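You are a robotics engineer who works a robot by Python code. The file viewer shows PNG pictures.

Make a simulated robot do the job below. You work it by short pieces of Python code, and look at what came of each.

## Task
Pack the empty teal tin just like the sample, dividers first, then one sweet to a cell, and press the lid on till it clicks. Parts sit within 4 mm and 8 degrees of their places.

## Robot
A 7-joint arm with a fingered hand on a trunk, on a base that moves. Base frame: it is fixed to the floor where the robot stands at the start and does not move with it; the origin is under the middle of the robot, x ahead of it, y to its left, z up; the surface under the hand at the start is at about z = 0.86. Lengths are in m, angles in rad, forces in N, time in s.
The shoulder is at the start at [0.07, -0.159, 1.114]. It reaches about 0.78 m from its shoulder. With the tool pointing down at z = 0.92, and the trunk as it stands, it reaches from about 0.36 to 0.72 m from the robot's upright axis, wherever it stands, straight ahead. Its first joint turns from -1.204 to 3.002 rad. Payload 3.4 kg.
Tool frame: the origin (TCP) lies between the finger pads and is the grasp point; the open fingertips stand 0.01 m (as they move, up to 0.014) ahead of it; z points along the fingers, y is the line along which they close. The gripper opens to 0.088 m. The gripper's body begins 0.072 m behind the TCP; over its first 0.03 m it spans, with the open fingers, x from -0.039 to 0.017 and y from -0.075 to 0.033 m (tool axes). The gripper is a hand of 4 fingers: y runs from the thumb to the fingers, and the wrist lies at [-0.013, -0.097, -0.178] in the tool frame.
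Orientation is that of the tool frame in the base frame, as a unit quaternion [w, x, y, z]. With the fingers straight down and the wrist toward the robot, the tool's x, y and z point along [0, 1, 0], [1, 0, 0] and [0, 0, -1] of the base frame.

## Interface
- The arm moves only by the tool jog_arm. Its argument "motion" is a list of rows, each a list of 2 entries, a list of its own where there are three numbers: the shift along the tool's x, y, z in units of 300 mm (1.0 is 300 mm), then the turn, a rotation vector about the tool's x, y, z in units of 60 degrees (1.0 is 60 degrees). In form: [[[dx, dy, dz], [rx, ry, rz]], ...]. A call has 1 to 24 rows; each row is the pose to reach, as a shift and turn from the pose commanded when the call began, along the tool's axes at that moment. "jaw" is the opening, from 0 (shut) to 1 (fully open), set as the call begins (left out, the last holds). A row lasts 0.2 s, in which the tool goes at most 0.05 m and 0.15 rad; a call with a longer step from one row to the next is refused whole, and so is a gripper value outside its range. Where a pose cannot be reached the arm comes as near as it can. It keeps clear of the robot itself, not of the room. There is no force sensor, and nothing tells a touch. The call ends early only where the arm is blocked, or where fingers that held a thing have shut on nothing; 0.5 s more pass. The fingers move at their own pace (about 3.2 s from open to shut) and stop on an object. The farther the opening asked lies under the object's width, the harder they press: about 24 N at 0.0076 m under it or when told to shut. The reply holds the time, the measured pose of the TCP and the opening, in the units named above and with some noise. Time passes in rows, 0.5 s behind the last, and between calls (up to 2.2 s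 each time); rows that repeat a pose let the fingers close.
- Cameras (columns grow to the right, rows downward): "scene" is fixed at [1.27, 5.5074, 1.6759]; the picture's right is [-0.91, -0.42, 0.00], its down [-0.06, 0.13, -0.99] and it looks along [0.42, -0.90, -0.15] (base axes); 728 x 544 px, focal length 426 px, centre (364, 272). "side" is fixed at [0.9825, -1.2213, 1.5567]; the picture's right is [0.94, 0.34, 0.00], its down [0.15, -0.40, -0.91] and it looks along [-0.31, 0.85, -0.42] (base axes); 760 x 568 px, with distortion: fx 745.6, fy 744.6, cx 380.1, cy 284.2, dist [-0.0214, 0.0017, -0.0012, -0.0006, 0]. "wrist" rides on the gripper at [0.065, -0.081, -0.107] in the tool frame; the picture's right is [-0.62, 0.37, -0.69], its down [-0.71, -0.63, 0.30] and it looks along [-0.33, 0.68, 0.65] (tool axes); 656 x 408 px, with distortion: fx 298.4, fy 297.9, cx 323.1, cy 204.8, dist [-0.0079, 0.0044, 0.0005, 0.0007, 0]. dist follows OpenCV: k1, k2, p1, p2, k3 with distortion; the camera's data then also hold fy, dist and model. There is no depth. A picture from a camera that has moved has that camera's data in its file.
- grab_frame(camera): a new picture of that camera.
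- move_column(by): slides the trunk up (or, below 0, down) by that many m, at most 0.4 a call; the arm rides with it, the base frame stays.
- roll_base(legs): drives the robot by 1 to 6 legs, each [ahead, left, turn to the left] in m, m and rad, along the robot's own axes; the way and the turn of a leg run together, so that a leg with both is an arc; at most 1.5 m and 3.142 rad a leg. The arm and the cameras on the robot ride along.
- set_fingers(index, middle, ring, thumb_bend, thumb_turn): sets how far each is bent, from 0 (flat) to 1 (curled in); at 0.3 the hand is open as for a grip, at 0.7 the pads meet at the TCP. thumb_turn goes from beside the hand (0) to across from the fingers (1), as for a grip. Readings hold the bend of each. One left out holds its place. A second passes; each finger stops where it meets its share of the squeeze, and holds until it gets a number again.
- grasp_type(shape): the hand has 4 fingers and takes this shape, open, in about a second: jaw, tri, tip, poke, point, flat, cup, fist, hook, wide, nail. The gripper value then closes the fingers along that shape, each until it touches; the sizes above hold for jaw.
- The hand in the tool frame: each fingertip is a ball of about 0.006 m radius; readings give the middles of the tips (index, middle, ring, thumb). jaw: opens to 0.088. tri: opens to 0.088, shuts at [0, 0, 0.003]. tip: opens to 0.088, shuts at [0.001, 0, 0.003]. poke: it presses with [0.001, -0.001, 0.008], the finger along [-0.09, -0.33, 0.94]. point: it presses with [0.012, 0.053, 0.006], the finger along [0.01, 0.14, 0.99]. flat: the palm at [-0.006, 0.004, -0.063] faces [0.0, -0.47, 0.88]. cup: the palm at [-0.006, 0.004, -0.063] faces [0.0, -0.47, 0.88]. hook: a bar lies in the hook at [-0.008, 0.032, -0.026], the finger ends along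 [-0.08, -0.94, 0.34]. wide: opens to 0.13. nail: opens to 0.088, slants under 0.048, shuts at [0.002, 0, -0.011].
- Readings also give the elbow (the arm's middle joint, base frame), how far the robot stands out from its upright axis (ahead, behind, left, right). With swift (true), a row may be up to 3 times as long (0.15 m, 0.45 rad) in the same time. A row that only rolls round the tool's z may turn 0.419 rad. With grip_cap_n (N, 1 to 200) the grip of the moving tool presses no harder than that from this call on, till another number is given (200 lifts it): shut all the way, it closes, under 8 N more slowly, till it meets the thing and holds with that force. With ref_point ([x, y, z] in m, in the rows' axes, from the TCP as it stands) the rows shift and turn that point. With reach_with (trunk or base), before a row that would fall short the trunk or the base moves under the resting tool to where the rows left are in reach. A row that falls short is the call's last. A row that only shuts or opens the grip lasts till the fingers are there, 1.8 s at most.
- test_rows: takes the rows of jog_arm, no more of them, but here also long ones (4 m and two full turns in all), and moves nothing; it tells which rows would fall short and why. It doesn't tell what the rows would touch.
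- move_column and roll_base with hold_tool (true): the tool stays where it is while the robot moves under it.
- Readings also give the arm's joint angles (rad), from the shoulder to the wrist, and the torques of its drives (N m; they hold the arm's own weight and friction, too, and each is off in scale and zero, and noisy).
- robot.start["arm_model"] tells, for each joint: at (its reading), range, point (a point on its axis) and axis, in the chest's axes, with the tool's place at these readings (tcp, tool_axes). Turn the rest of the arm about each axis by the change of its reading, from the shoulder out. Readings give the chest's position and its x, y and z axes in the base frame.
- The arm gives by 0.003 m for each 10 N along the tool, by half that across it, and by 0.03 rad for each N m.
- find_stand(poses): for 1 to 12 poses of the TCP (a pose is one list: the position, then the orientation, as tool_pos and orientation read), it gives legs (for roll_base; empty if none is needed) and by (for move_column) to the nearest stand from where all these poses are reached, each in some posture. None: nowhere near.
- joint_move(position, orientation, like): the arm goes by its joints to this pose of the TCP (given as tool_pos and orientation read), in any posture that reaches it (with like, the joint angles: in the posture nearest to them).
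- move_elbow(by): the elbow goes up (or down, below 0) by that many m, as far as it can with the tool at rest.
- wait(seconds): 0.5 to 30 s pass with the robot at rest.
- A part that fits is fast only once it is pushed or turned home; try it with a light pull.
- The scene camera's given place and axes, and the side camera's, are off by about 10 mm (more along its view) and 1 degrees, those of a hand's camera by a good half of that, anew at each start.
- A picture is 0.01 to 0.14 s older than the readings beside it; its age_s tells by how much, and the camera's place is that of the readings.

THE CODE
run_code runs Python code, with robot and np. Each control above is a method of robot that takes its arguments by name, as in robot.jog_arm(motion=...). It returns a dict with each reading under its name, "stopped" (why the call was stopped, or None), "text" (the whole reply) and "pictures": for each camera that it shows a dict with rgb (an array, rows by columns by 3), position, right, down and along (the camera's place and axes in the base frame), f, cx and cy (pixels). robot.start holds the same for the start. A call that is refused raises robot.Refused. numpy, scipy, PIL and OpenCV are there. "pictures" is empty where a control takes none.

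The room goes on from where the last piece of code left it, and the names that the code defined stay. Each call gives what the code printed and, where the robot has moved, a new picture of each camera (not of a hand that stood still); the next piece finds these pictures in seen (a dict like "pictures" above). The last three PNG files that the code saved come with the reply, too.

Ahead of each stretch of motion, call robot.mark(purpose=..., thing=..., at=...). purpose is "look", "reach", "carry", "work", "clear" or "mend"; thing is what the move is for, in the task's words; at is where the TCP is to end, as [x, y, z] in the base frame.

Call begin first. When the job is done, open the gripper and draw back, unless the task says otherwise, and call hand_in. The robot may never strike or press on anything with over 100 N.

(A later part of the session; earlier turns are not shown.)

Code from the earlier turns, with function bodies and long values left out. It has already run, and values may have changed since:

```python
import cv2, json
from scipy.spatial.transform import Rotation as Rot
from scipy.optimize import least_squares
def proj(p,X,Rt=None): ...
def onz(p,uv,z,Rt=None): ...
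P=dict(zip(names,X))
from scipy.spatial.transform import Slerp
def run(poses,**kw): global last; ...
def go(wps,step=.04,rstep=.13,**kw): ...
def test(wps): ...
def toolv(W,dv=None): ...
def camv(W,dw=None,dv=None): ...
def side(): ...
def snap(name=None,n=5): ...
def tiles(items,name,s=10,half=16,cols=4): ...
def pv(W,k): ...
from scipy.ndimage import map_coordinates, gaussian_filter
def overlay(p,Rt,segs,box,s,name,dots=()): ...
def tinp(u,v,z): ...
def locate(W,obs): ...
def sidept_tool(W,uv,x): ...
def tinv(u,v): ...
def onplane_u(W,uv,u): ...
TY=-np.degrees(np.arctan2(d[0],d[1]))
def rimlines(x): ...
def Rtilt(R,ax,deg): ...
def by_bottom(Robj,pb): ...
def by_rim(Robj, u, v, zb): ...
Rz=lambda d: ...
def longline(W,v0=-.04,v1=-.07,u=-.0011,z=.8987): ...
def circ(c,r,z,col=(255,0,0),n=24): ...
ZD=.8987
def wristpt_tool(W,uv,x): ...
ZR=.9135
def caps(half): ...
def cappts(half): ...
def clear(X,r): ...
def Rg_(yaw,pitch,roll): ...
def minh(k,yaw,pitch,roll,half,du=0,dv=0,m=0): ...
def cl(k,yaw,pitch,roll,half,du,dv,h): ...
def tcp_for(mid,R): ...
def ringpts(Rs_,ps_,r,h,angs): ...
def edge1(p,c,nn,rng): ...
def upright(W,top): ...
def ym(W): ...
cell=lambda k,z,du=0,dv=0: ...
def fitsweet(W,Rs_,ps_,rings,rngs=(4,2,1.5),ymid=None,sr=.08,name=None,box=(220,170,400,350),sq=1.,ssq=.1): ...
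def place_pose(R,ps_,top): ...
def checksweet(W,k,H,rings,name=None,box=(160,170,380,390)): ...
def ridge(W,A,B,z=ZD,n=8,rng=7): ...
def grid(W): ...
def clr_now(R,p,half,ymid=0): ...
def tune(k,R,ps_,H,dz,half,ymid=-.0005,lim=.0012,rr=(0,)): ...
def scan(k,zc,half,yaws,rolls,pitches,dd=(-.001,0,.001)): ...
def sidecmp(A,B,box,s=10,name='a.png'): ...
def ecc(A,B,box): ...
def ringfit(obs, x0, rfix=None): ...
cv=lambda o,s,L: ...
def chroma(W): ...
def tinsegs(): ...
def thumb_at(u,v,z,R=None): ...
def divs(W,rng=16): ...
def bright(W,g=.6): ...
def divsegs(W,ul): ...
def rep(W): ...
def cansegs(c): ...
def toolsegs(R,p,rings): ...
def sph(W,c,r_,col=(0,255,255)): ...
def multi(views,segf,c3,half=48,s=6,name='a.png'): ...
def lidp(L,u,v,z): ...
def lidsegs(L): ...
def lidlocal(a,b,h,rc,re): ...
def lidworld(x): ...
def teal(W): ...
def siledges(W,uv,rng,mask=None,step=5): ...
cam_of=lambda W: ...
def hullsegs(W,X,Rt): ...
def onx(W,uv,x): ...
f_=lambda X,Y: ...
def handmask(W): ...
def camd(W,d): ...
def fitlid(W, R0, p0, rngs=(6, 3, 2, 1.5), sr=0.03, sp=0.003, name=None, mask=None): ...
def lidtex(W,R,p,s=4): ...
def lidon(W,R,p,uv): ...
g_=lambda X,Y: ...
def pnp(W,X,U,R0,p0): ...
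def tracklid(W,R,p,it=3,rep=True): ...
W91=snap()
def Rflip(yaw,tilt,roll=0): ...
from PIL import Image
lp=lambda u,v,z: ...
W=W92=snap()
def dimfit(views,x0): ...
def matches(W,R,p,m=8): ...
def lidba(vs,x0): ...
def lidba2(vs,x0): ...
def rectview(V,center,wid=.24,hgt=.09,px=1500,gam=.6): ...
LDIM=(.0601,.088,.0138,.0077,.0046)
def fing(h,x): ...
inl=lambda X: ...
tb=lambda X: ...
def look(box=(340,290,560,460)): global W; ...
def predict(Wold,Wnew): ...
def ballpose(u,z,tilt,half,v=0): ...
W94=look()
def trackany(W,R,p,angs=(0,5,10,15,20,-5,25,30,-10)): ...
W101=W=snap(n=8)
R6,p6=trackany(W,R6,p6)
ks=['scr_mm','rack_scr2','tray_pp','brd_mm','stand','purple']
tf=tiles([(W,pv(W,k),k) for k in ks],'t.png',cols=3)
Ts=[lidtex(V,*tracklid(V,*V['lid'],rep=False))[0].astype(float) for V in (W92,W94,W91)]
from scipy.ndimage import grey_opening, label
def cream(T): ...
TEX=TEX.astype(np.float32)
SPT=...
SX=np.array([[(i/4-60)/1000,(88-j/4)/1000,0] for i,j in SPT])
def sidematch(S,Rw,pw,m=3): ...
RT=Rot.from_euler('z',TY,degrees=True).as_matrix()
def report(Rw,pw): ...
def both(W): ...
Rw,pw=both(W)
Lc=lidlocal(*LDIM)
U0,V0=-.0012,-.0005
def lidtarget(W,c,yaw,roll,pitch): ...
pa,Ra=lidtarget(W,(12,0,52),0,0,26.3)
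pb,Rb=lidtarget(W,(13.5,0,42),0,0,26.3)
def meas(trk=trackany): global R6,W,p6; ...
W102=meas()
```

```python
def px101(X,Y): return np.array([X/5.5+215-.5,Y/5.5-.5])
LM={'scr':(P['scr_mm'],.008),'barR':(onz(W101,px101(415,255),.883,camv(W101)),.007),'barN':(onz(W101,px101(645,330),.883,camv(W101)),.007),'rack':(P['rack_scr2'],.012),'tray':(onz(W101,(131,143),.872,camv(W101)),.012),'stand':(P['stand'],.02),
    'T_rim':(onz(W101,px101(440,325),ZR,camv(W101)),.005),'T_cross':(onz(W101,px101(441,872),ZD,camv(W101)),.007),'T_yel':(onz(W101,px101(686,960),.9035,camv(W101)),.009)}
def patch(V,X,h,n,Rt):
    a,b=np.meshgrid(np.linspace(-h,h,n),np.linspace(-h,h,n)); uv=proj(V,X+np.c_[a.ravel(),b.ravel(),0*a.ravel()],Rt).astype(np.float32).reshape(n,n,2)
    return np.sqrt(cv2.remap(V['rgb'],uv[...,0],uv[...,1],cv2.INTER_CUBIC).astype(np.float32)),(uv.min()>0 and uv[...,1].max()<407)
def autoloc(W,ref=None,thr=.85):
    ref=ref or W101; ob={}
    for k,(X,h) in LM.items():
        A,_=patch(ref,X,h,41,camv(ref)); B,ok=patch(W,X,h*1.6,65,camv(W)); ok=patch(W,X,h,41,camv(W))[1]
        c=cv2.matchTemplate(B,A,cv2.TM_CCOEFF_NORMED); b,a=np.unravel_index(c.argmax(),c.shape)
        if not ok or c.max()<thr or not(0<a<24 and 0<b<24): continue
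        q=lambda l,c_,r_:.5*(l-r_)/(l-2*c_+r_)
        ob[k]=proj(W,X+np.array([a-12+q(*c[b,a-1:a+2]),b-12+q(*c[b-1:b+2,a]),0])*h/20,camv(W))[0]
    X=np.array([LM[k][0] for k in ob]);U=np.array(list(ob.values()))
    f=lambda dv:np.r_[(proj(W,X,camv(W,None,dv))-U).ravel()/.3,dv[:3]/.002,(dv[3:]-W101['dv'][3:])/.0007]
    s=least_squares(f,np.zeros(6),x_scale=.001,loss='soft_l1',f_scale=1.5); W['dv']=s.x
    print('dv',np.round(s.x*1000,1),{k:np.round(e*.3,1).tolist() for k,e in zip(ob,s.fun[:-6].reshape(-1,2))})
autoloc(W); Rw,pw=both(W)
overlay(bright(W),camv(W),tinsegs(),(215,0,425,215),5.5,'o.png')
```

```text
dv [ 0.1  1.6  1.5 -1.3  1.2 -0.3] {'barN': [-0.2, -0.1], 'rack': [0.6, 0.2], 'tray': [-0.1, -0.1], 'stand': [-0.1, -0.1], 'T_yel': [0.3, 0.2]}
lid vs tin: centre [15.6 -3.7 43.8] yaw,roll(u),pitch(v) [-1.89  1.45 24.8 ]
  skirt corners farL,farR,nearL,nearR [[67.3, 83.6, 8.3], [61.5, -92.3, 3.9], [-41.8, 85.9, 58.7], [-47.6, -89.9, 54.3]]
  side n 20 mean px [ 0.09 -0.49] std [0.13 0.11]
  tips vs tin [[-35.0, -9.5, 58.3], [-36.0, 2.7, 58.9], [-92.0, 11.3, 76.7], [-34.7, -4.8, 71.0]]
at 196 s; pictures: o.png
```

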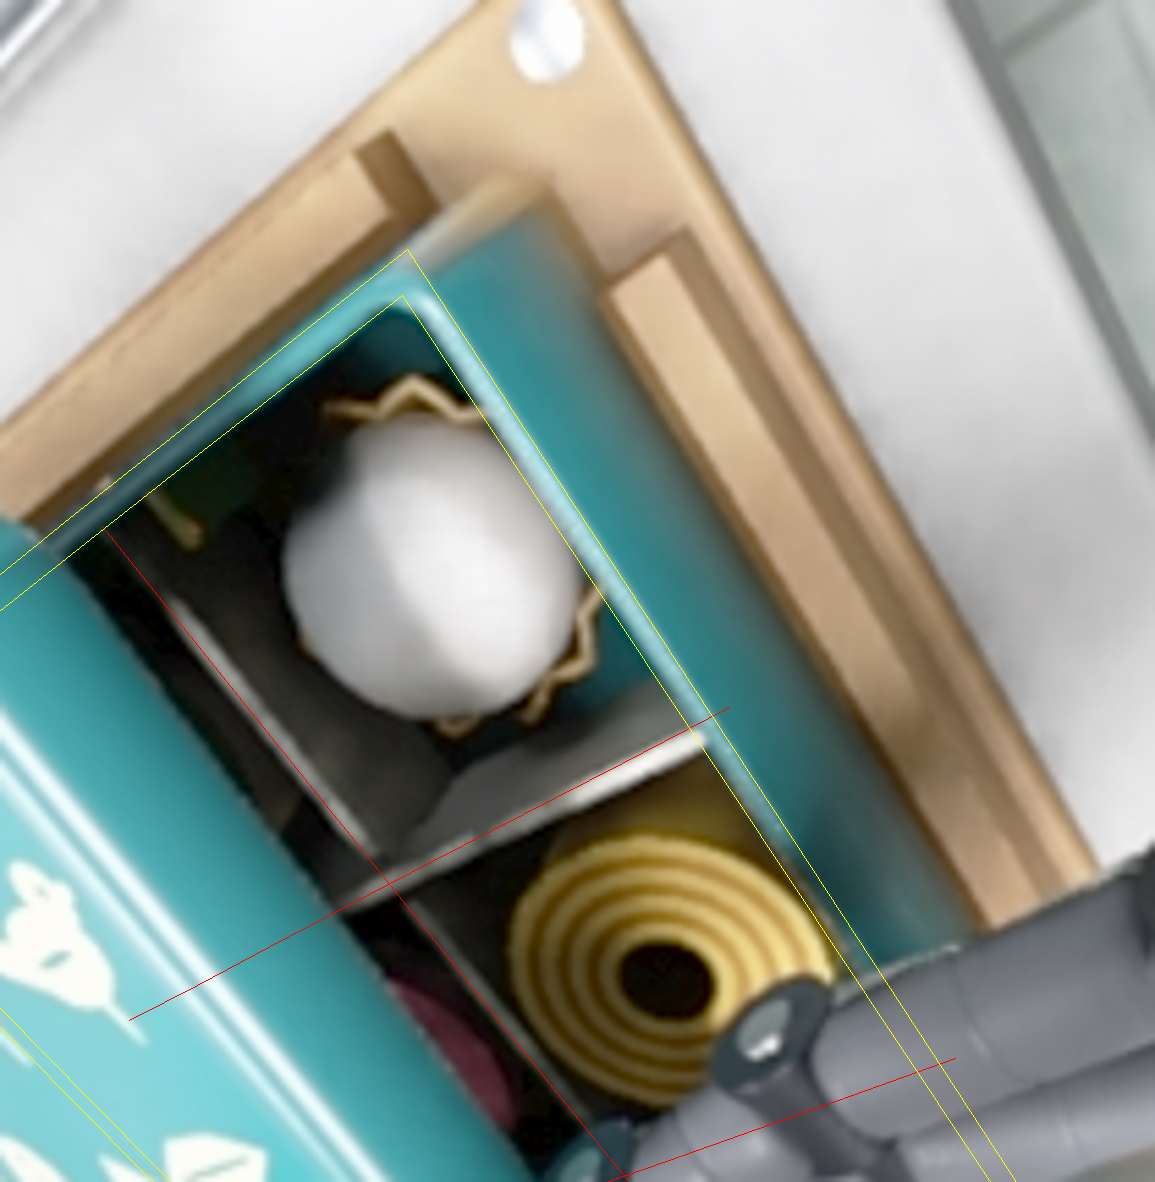

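```python
pa,Ra=lidtarget(W,(14.5,0,39),0,0,24.8); pb,Rb=lidtarget(W,(14,0,21.5),0,0,24.8)
robot.mark(purpose='carry',thing='lid',at=pb.round(4).tolist())
r=go([(pa,Ra,.004),(pb,Rb,.0045)])
def meas(trk=None,angs=(0,-4,-8,4,-12,-16,-20)):
    global W,R6,p6,Rw,pw
    W=snap(n=8); R6,p6=trackany(W,R6,p6,angs); W['dv']=W102['dv'].copy(); autoloc(W,W102); Rw,pw=both(W)
    overlay(bright(W),camv(W),tinsegs()[3:],(130,10,430,260),4.4,'o.png',[pv(W,'scr_mm')])
    S=dict(W['side']); S['rgb']=(255*(S['rgb']/255.)**.6).astype(np.uint8); overlay(S,side(),[],(335,235,470,350),9,'s.png'); return W
W103=meas()
```

```text
t 197.9 stopped None pos [0.5499, 0.0657, 0.9555] err mm [0.5 0.7 0. ] rot err deg [-0.04 -0.2   0.01] w 0.0056
  q [1.89, 0.48, 1.133, 2.433, -2.354, -1.546, -0.972] tau [9.42, -0.76, 4.28, -1.41, -0.29, -0.27, 0.0] chest [0.1218, 0.0882, 1.1151]
  tips [[0.0069, 0.0062, 0.0015], [-0.0089, 0.0058, 0.002], [-0.0208, -0.0046, -0.0545], [0.0003, -0.0063, 0.0006]] bend [0.71, 0.7, 1.0, 0.68, 1.0]
tool [0.5503 0.0658 0.9568] err mm [0.9 0.8 1.4] rot [-0.09 -0.21 -0.06]
lid in tool mm [ 6.2 14.7 53.5] base [0.6013 0.0563 0.9364] yaw,pitch(v),roll(u) deg [-13.08  23.54  -0.06] n 56 res 0.17
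 tips in lid [[-51.4, -8.7, -7.4], [-53.4, 7.0, -7.0], [-111.6, 10.1, -14.1], [-57.0, -2.7, 4.2]]
dv [-1.   0.5 -0.2 -1.1 -0.2 -0.3] {'barR': [-0.2, 0.1], 'barN': [0.1, -0.1], 'rack': [0.1, -0.0], 'tray': [-0.1, 0.0], 'stand': [0.0, -0.1], 'T_rim': [0.1, -0.1]}
lid vs tin: centre [14.   1.1 22.6] yaw,roll(u),pitch(v) [-0.5  -0.12 23.55]
  skirt corners farL,farR,nearL,nearR [[64.3, 88.6, -14.2], [62.8, -87.4, -13.9], [-45.9, 89.7, 33.8], [-47.4, -86.3, 34.2]]
  side n 20 mean px [ 0.03 -0.33] std [0.11 0.07]
  tips vs tin [[-36.2, -7.1, 36.4], [-37.8, 8.6, 37.5], [-93.9, 12.2, 54.2], [-36.6, -1.1, 49.2]]
at 198 s; pictures: scene, wrist, side, o.png, s.png
```

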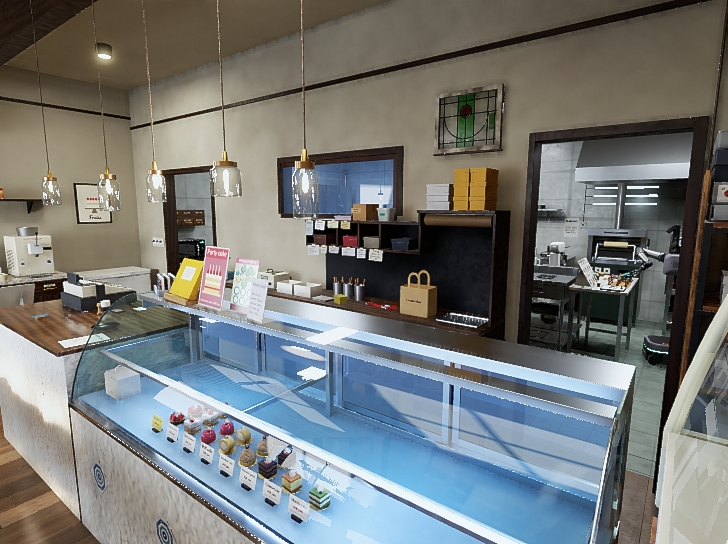

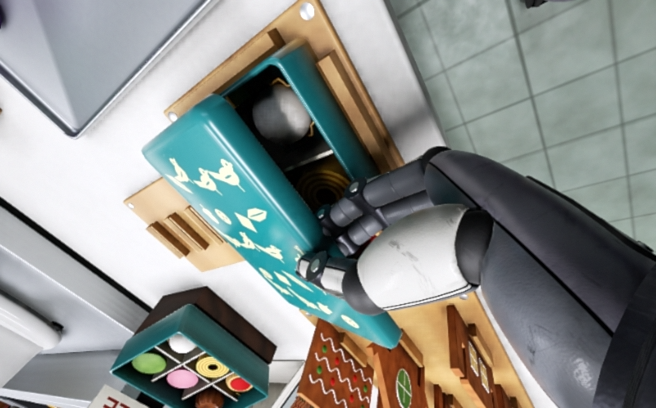

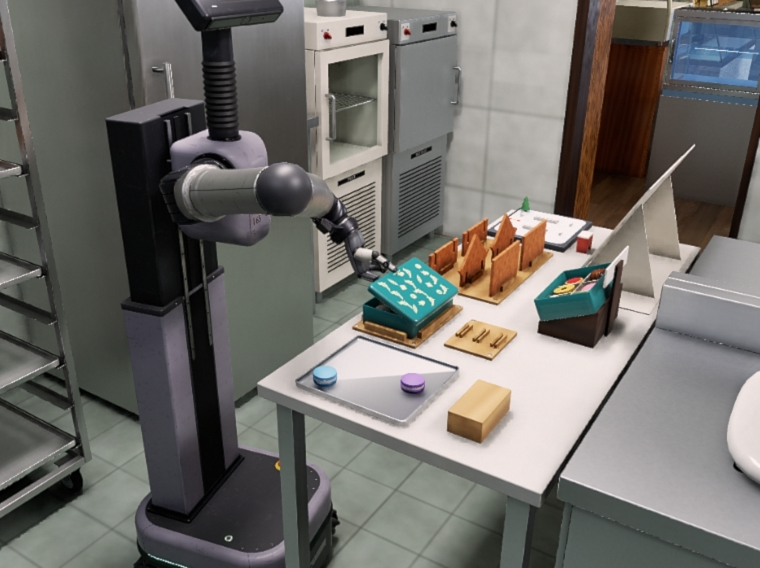

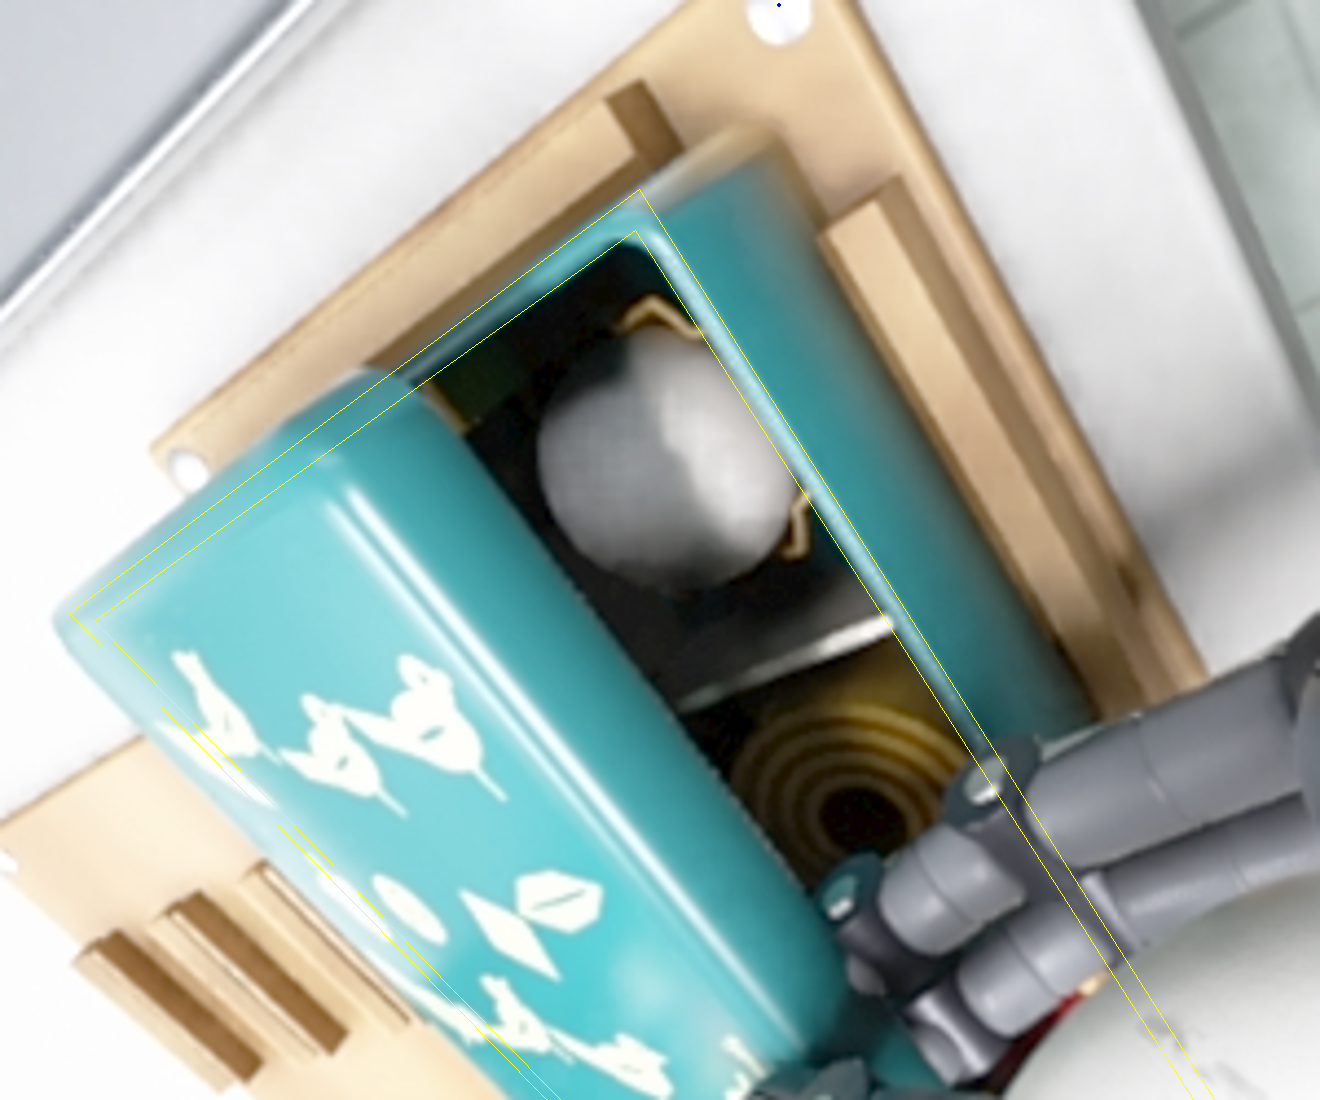

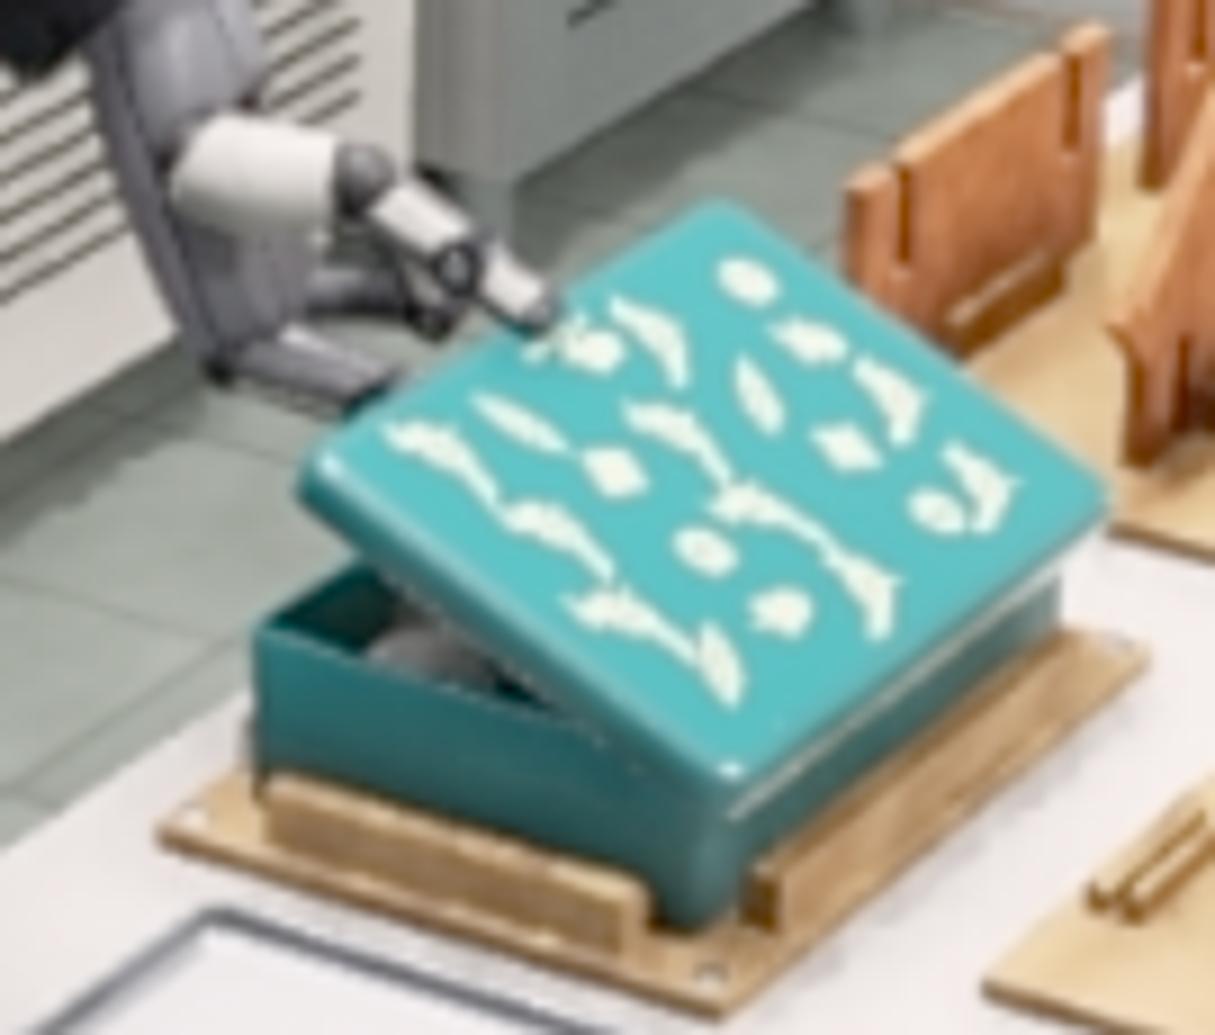

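```python
def tinball(W,u,z,R,tip,v=0.5):
    A,a=toolv(W); Rc,pc=W['cmd']
    return (tinp(U0,V0,ZR)+RT@np.array([u,v,z])/1000-R@np.array(tip)/1000+pc-a,Rc@A.T@R)
def lid2d(phi,g):
    c,s=np.cos(np.radians(phi)),np.sin(np.radians(phi)); f=np.array([57.2+g,-10.6/c-g*s/c]); M=np.array([[c,s],[-s,c]])
    return lambda u,z: f+M@np.array([u-58.3,z+13.8])
print(lid2d(23.55,4.7)(-52.4,-7.2),lid2d(18,1.5)(-52.4,-7.2),lid2d(18,1.5)(-58.3,-13.8),lid2d(15,.5)(-58.3,-13.8))
A,a=toolv(W); print('hand tilt',np.degrees(np.arcsin(-A[2,2])))
Rv=lambda d: RT@Rot.from_euler('y',d,degrees=True).as_matrix()@RT.T
b=lid2d(18,1.5)(-52.4,-7.2); R1=Rv(2)@A
P1=tinball(W,b[0],b[1],R1,(-1,6,1.75))
R2=Rflip(TY,22); sl=Slerp([0,1],Rot.from_matrix([R1,R2])); st2=[]
for i in range(1,8):
    s=i/7; half=min(22,6+2.75*i); bb=b+(np.array([-47.5,16.5])-b)*s
    st2.append(tinball(W,bb[0],bb[1],sl(s).as_matrix(),(-.7,half,min(3.2,1.75+.5*i))))
test([P1]+st2)
robot.mark(purpose='carry',thing='lid',at=st2[-1][0].round(4).tolist())
r=go([P1],step=.004)
W104=meas()
```

```text
[-36.943   36.6688] [-44.5424  28.8523] [-52.1932  24.3985] [-54.927   19.0704]
hand tilt 5.929763563006503
every row is in reach
fingertips at the last pose, as now bent (base frame): [[0.543, 0.06, 0.944], [0.547, 0.076, 0.944], [0.502, 0.098, 0.975], [0.548, 0.066, 0.956]]
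t 199.1 stopped None pos [0.541, 0.0656, 0.9484] err mm [-1.2 -0.7  1. ] rot err deg [-0.19 -0.32 -0.3 ] w 0.0057
  q [1.881, 0.478, 1.131, 2.442, -2.335, -1.539, -0.958] tau [9.25, -1.12, 4.11, -1.1, -0.12, -0.02, -0.01] chest [0.1219, 0.0881, 1.1151]
  tips [[0.0069, 0.0062, 0.0015], [-0.0089, 0.0058, 0.002], [-0.0208, -0.0046, -0.0545], [0.0003, -0.0063, 0.0006]] bend [0.71, 0.71, 1.0, 0.68, 1.0]
tool [0.5425 0.0653 0.949 ] err mm [ 0.3 -1.1  1.6] rot [-0.24 -0.31 -0.24]
lid in tool mm [ 5.1  7.8 54. ] base [0.5943 0.0563 0.9337] yaw,pitch(v),roll(u) deg [-12.34  18.24   0.22] n 63 res 0.11
 tips in lid [[-51.3, -8.8, -7.8], [-53.0, 7.0, -7.2], [-111.5, 11.0, -7.0], [-55.2, -2.7, 4.4]]
dv [-0.2  0.5  1.3 -0.3  0.8 -0.3] {'barR': [-0.7, 0.5], 'barN': [0.2, 0.0], 'rack': [0.0, -0.0], 'tray': [-0.0, 0.0], 'stand': [0.1, -0.1], 'T_rim': [0.1, -0.3]}
lid vs tin: centre [ 7.7  0.8 19.9] yaw,roll(u),pitch(v) [ 0.24  0.19 18.26]
  skirt corners farL,farR,nearL,nearR [[60.0, 89.1, -11.7], [60.8, -86.9, -12.3], [-54.1, 88.5, 26.0], [-53.4, -87.5, 25.4]]
  side n 20 mean px [ 0.07 -0.3 ] std [0.12 0.07]
  tips vs tin [[-43.4, -8.2, 28.6], [-44.9, 7.5, 29.7], [-100.5, 11.2, 48.3], [-43.4, -2.2, 41.4]]
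at 199 s; pictures: scene, wrist, side, o.png, s.png
```

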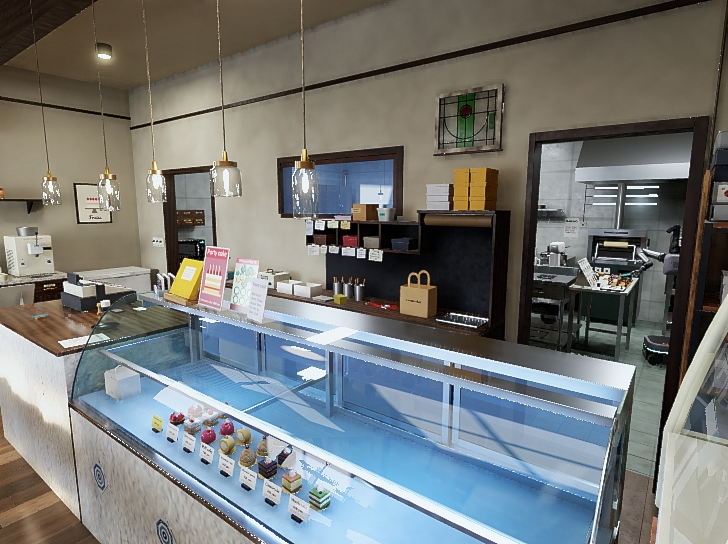

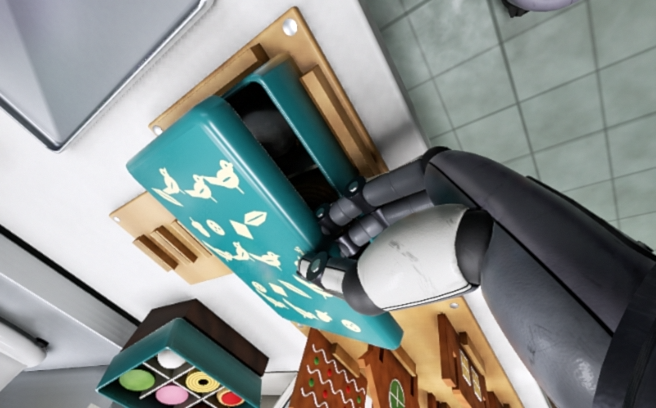

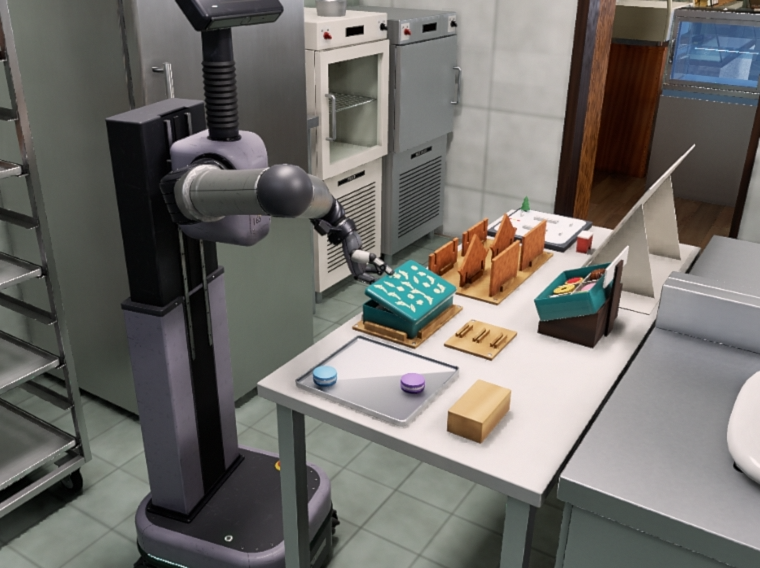

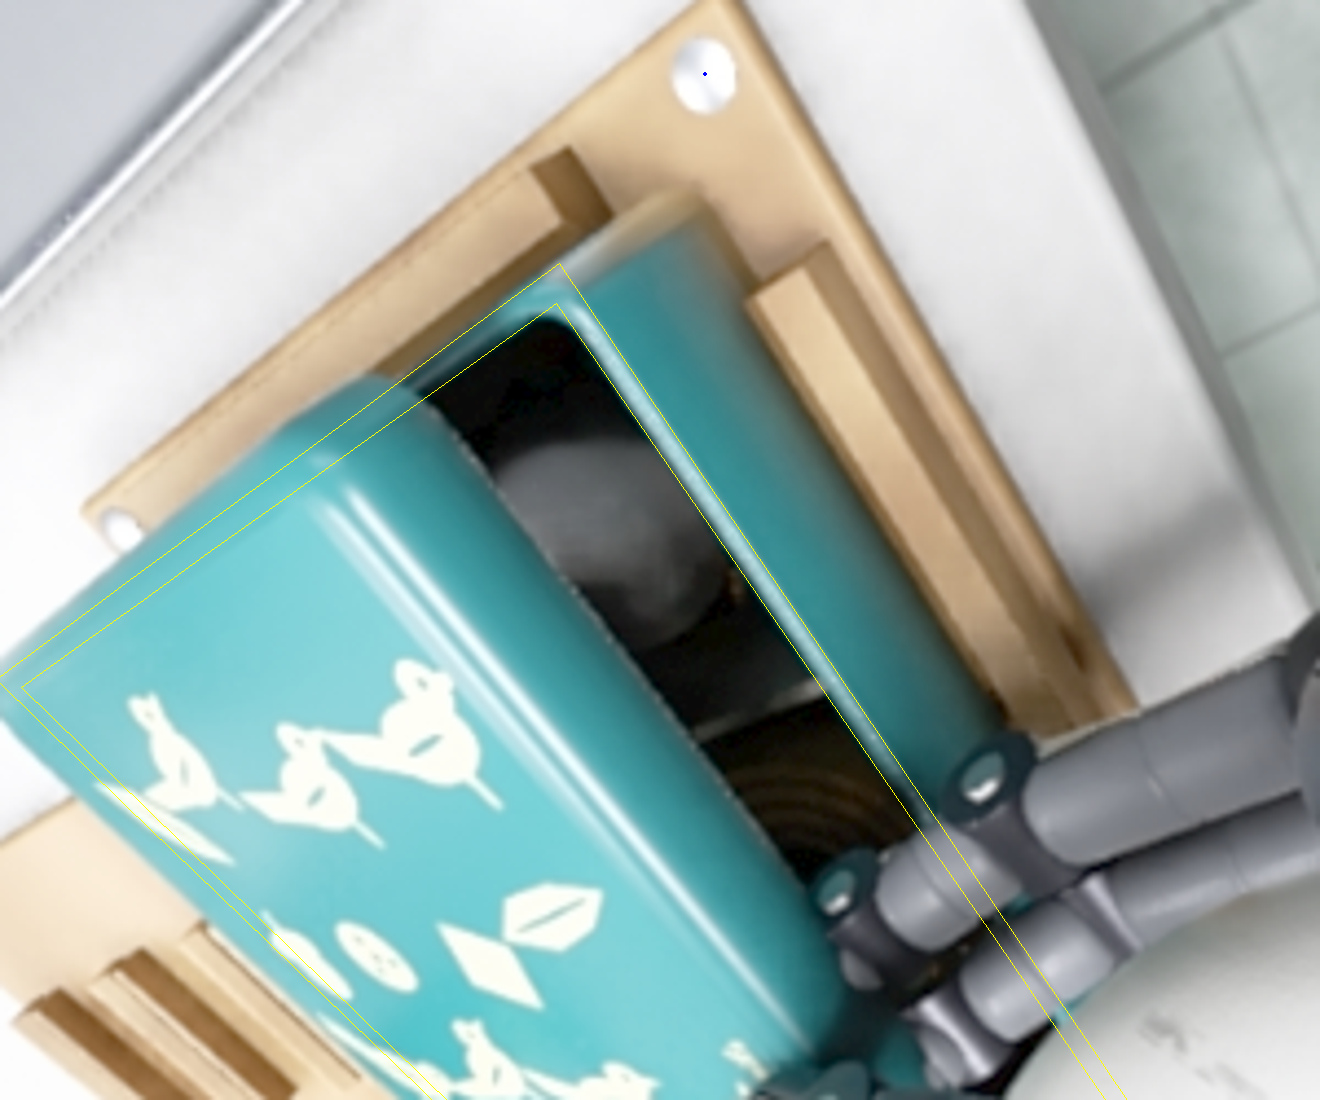

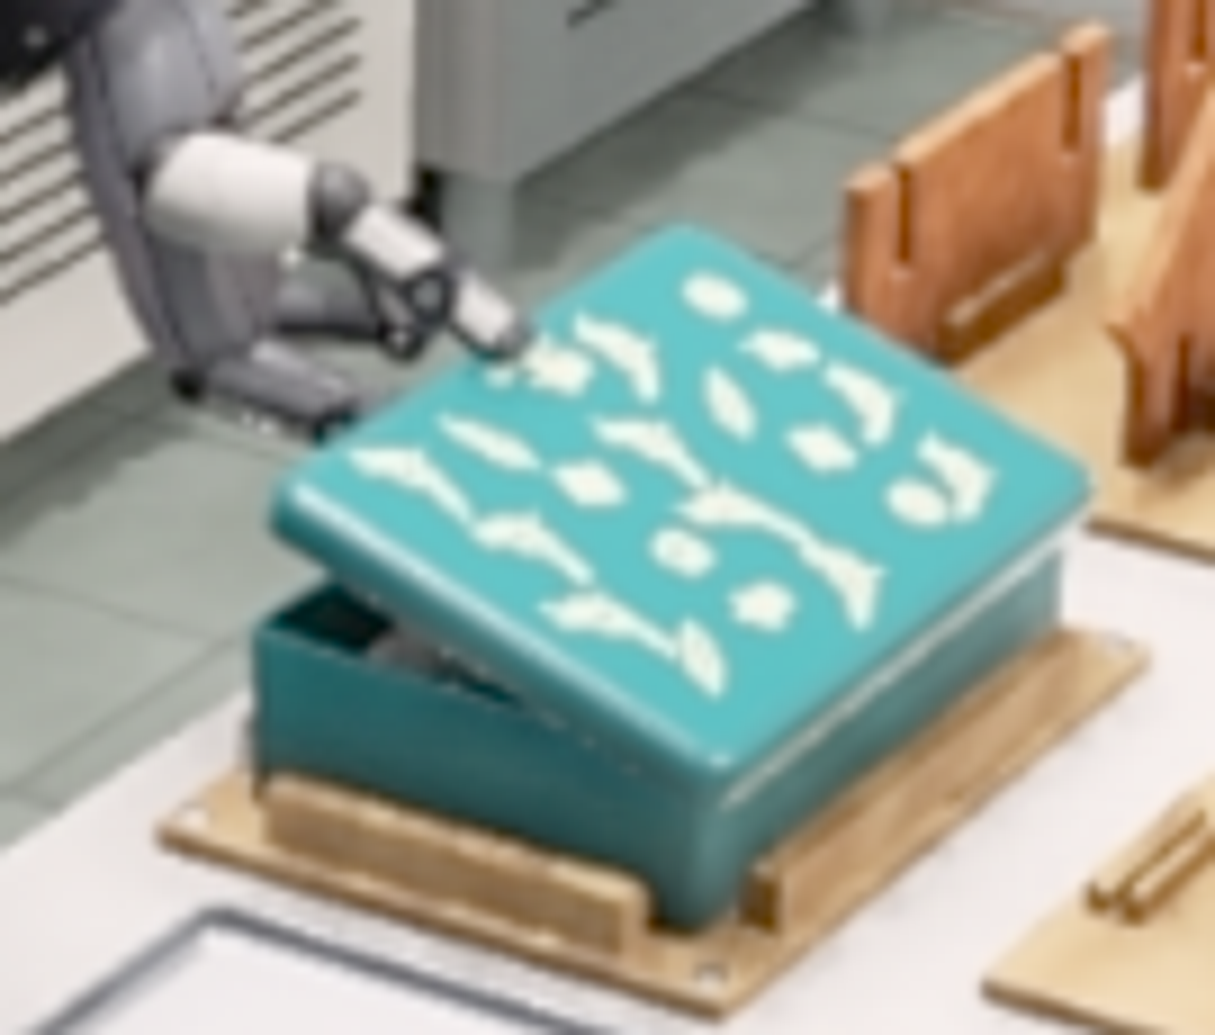

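```python
A,a=toolv(W); b=np.array([-44.2,29.1]); sl=Slerp([0,1],Rot.from_matrix([A,R2])); st2=[]
for i in range(1,8):
    s=i/7; half=min(22,6+2.6*i); bb=b+(np.array([-47.5,16.5])-b)*s
    st2.append(tinball(W,bb[0],bb[1],sl(s).as_matrix(),(-.7,half,min(3.2,1.75+.5*i)),v=-.4))
robot.mark(purpose='carry',thing='lid',at=st2[-1][0].round(4).tolist())
r=run(st2,jaw=.36)
def lidfromside(W,phis):
    best=None
    for phi,g in phis:
        c=lid2d(phi,g)(0,0); Rw=RT@Rot.from_euler('y',phi,degrees=True).as_matrix(); pw=tinp(U0,V0,ZR)+RT@np.array([c[0],.8,c[1]])/1000
        X,U=sidematch(W['side'],Rw,pw)
        if len(X)>10:
            e=np.abs(U-proj(W['side'],X@Rw.T+pw,side())-[.05,-.3]).mean()
            if best is None or e<best[0]: best=(e,Rw,pw,phi,g)
    print('side guess',best[0],best[3:]); return best[1:3]
def meas2(phis=[(f,g) for f in (0,2,4,6,8,10,12,14,16,18) for g in (0,3)],loc=True):
    global W,R6,p6,Rw,pw
    W=snap(n=8); W['dv']=W104['dv'].copy()
    S=dict(W['side']); S['rgb']=(255*(S['rgb']/255.)**.6).astype(np.uint8); overlay(S,side(),[],(335,235,470,350),9,'s.png')
    if loc: autoloc(W,W104)
    Rw,pw=lidfromside(W,phis); A,a=toolv(W); R6,p6=tracklid(W,A.T@Rw,A.T@(pw-a)); Rw,pw=both(W)
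    overlay(bright(W),camv(W),tinsegs()[7:],(100,30,460,320),3.7,'o.png',[pv(W,'scr_mm')]); return W
W105=meas2()
```

```text
t 201.5 stopped None pos [0.5439, 0.0666, 0.9509] err mm [-1.1  0.2  0.7] rot err deg [0.15 0.3  0.3 ] w 0.0322
  q [1.887, 0.48, 1.278, 2.281, -1.939, -1.504, -1.1] tau [9.83, 0.14, 4.47, -1.93, -0.34, -0.07, -0.12] chest [0.1219, 0.0882, 1.1151]
  tips [[0.0084, 0.0227, 0.0032], [-0.0087, 0.0213, 0.0037], [-0.0213, -0.0065, -0.0474], [0.0001, -0.0222, 0.0018]] bend [0.54, 0.56, 0.95, 0.55, 1.0]
tool [0.544  0.0664 0.9515] err mm [-1.  -0.1  1.3] rot [0.14 0.22 0.3 ]
dv [ 2.3  0.3  0.8 -0.4  0.6  0.3] {'scr': [0.5, -0.2], 'barN': [0.1, -0.0], 'rack': [-0.2, -0.1], 'tray': [0.3, 0.2], 'stand': [-0.1, 0.1], 'T_rim': [-0.9, 0.1]}
side guess 0.2565978684594535 (14, 0)
lid in tool mm [-0.4  0.8 51.5] base [0.5898 0.0576 0.9313] yaw,pitch(v),roll(u) deg [-12.32  14.55   0.45] n 71 res 0.09
 tips in lid [[-50.8, -9.1, -14.9], [-50.3, 8.0, -13.6], [-97.0, 20.4, 21.1], [-46.0, -0.7, 29.8]]
lid vs tin: centre [ 3.5  0.3 17.8] yaw,roll(u),pitch(v) [ 0.14  0.43 14.55]
  skirt corners farL,farR,nearL,nearR [[58.0, 88.7, -10.0], [58.4, -87.3, -11.3], [-58.4, 88.2, 20.2], [-57.9, -87.8, 18.9]]
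  side n 20 mean px [ 0.28 -0.17] std [0.13 0.14]
  tips vs tin [[-49.4, -8.9, 16.1], [-48.6, 8.2, 17.3], [-85.2, 20.1, 62.7], [-33.5, -0.8, 58.2]]
at 202 s; pictures: scene, wrist, side, s.png, o.png
```

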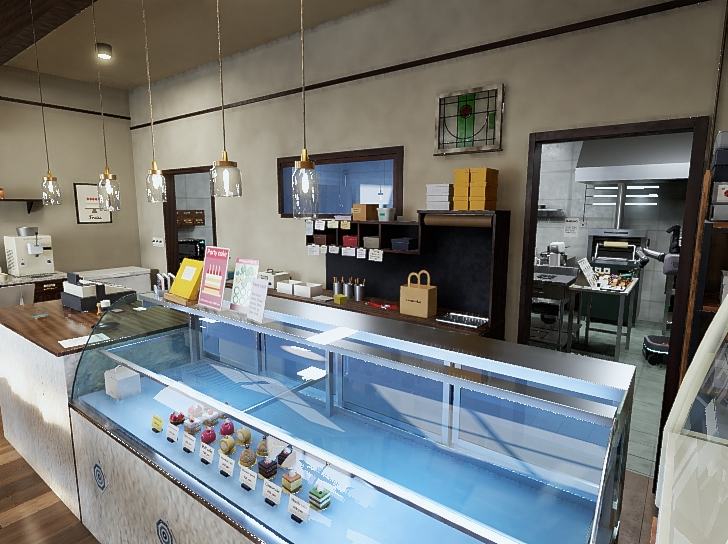

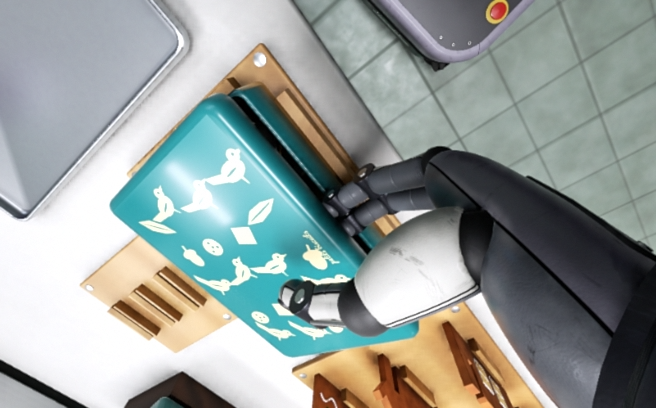

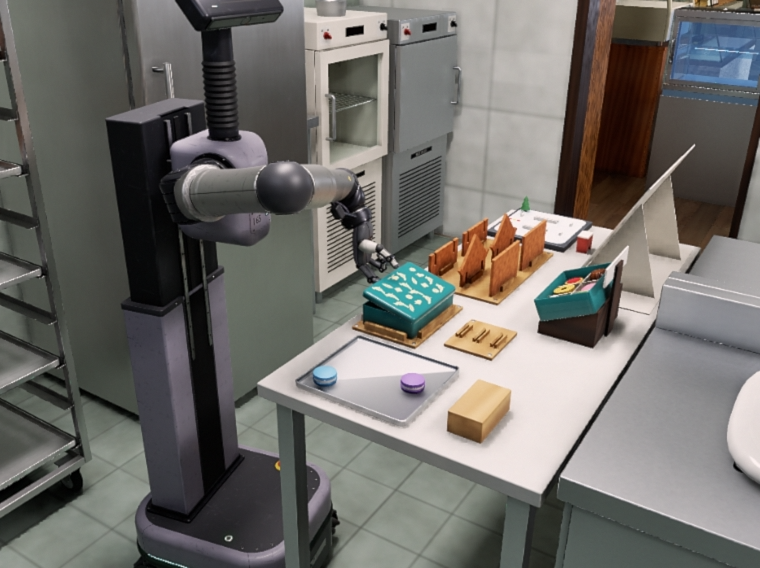

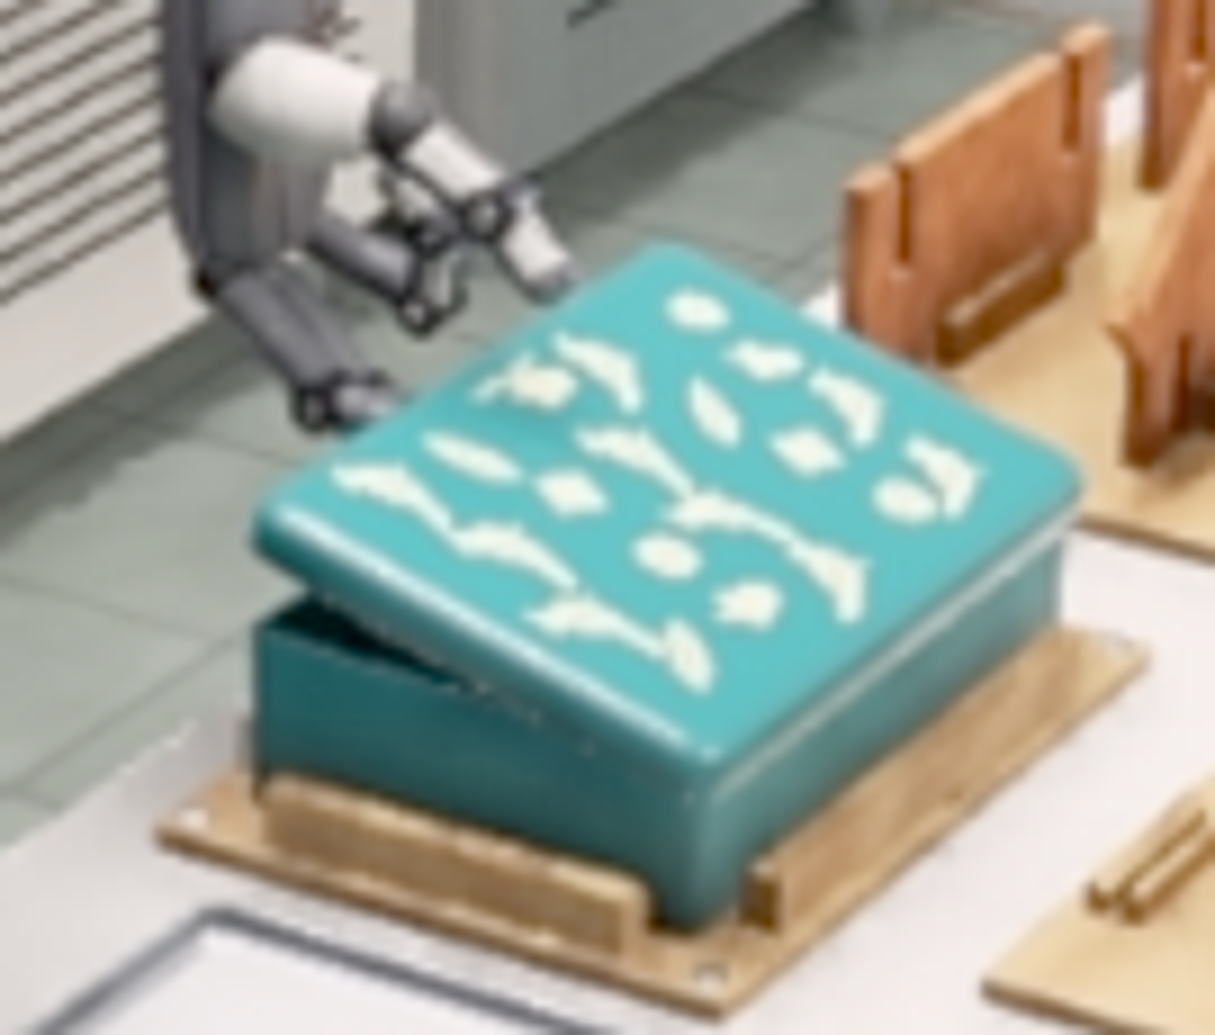

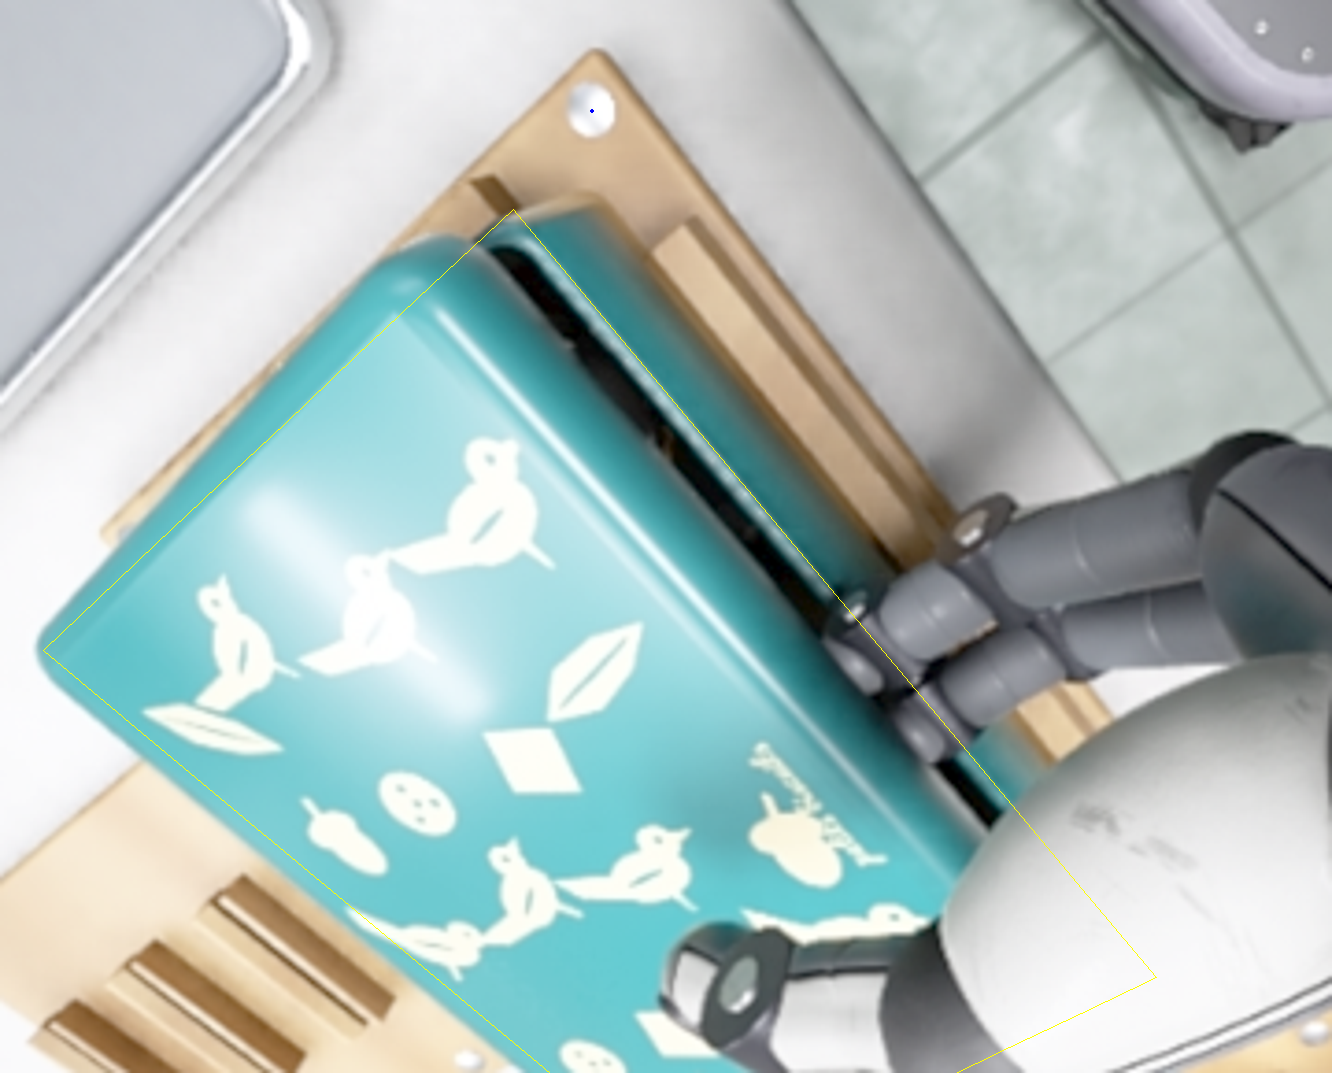

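```python
pts=[(-50,14.7,28),(-52.5,12.5,33),(-56.5,10.5,35),(-60,9,35),(-63,6.8,35),(-65,3.5,34),(-66,0,33),(-66.5,-4,33),(-68,-8,33)]
st3=[tinball(W,u,z,Rflip(TY,t),(-.15,22,3.45),v=-.3) for u,z,t in pts]
robot.mark(purpose='carry',thing='lid',at=st3[-1][0].round(4).tolist())
r=run(st3)
W106=meas2()
```

```text
t 203.9 stopped None pos [0.5295, 0.0685, 0.925] err mm [-0.7 -1.4  0.8] rot err deg [-0.02 -0.06  0.12] w 0.0317
  q [1.833, 0.494, 1.292, 2.231, -1.813, -1.447, -1.164] tau [9.73, -0.66, 4.57, -1.94, -0.17, -0.1, -0.05] chest [0.1213, 0.0885, 1.1151]
  tips [[0.0074, 0.0214, 0.0026], [-0.0076, 0.0217, 0.003], [-0.0213, -0.0065, -0.0474], [0.0001, -0.0222, 0.0018]] bend [0.55, 0.56, 0.95, 0.55, 1.0]
tool [0.5298 0.0691 0.9257] err mm [-0.4 -0.8  1.5] rot [-0.02 -0.01  0.07]
dv [ 0.4  0.  -0.2 -0.1  1.  -0.1] {'scr': [0.3, -0.1], 'barN': [-0.3, 0.1]}
side guess 0.38581827819502507 (2, 0)
lid in tool mm [ -0.5 -25.4  52.6] base [0.5864 0.0576 0.9185] yaw,pitch(v),roll(u) deg [-12.56  -0.03   0.37] n 64 res 0.07
 tips in lid [[-67.4, -7.6, -12.2], [-67.2, 7.4, -12.8], [-94.3, 21.7, 38.0], [-44.5, -0.1, 24.8]]
lid vs tin: centre [ 0.1 -0.4  5. ] yaw,roll(u),pitch(v) [ 0.01  0.37 -0.03]
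  skirt corners farL,farR,nearL,nearR [[60.2, 87.7, -8.2], [60.2, -88.3, -9.4], [-60.0, 87.7, -8.3], [-60.0, -88.3, -9.4]]
  side n 20 mean px [ 0.25 -0.29] std [0.11 0.1 ]
  tips vs tin [[-67.3, -7.9, -7.4], [-67.1, 7.1, -7.9], [-94.2, 21.1, 43.0], [-44.4, -0.6, 29.7]]
at 204 s; pictures: scene, wrist, side, s.png, o.png
```

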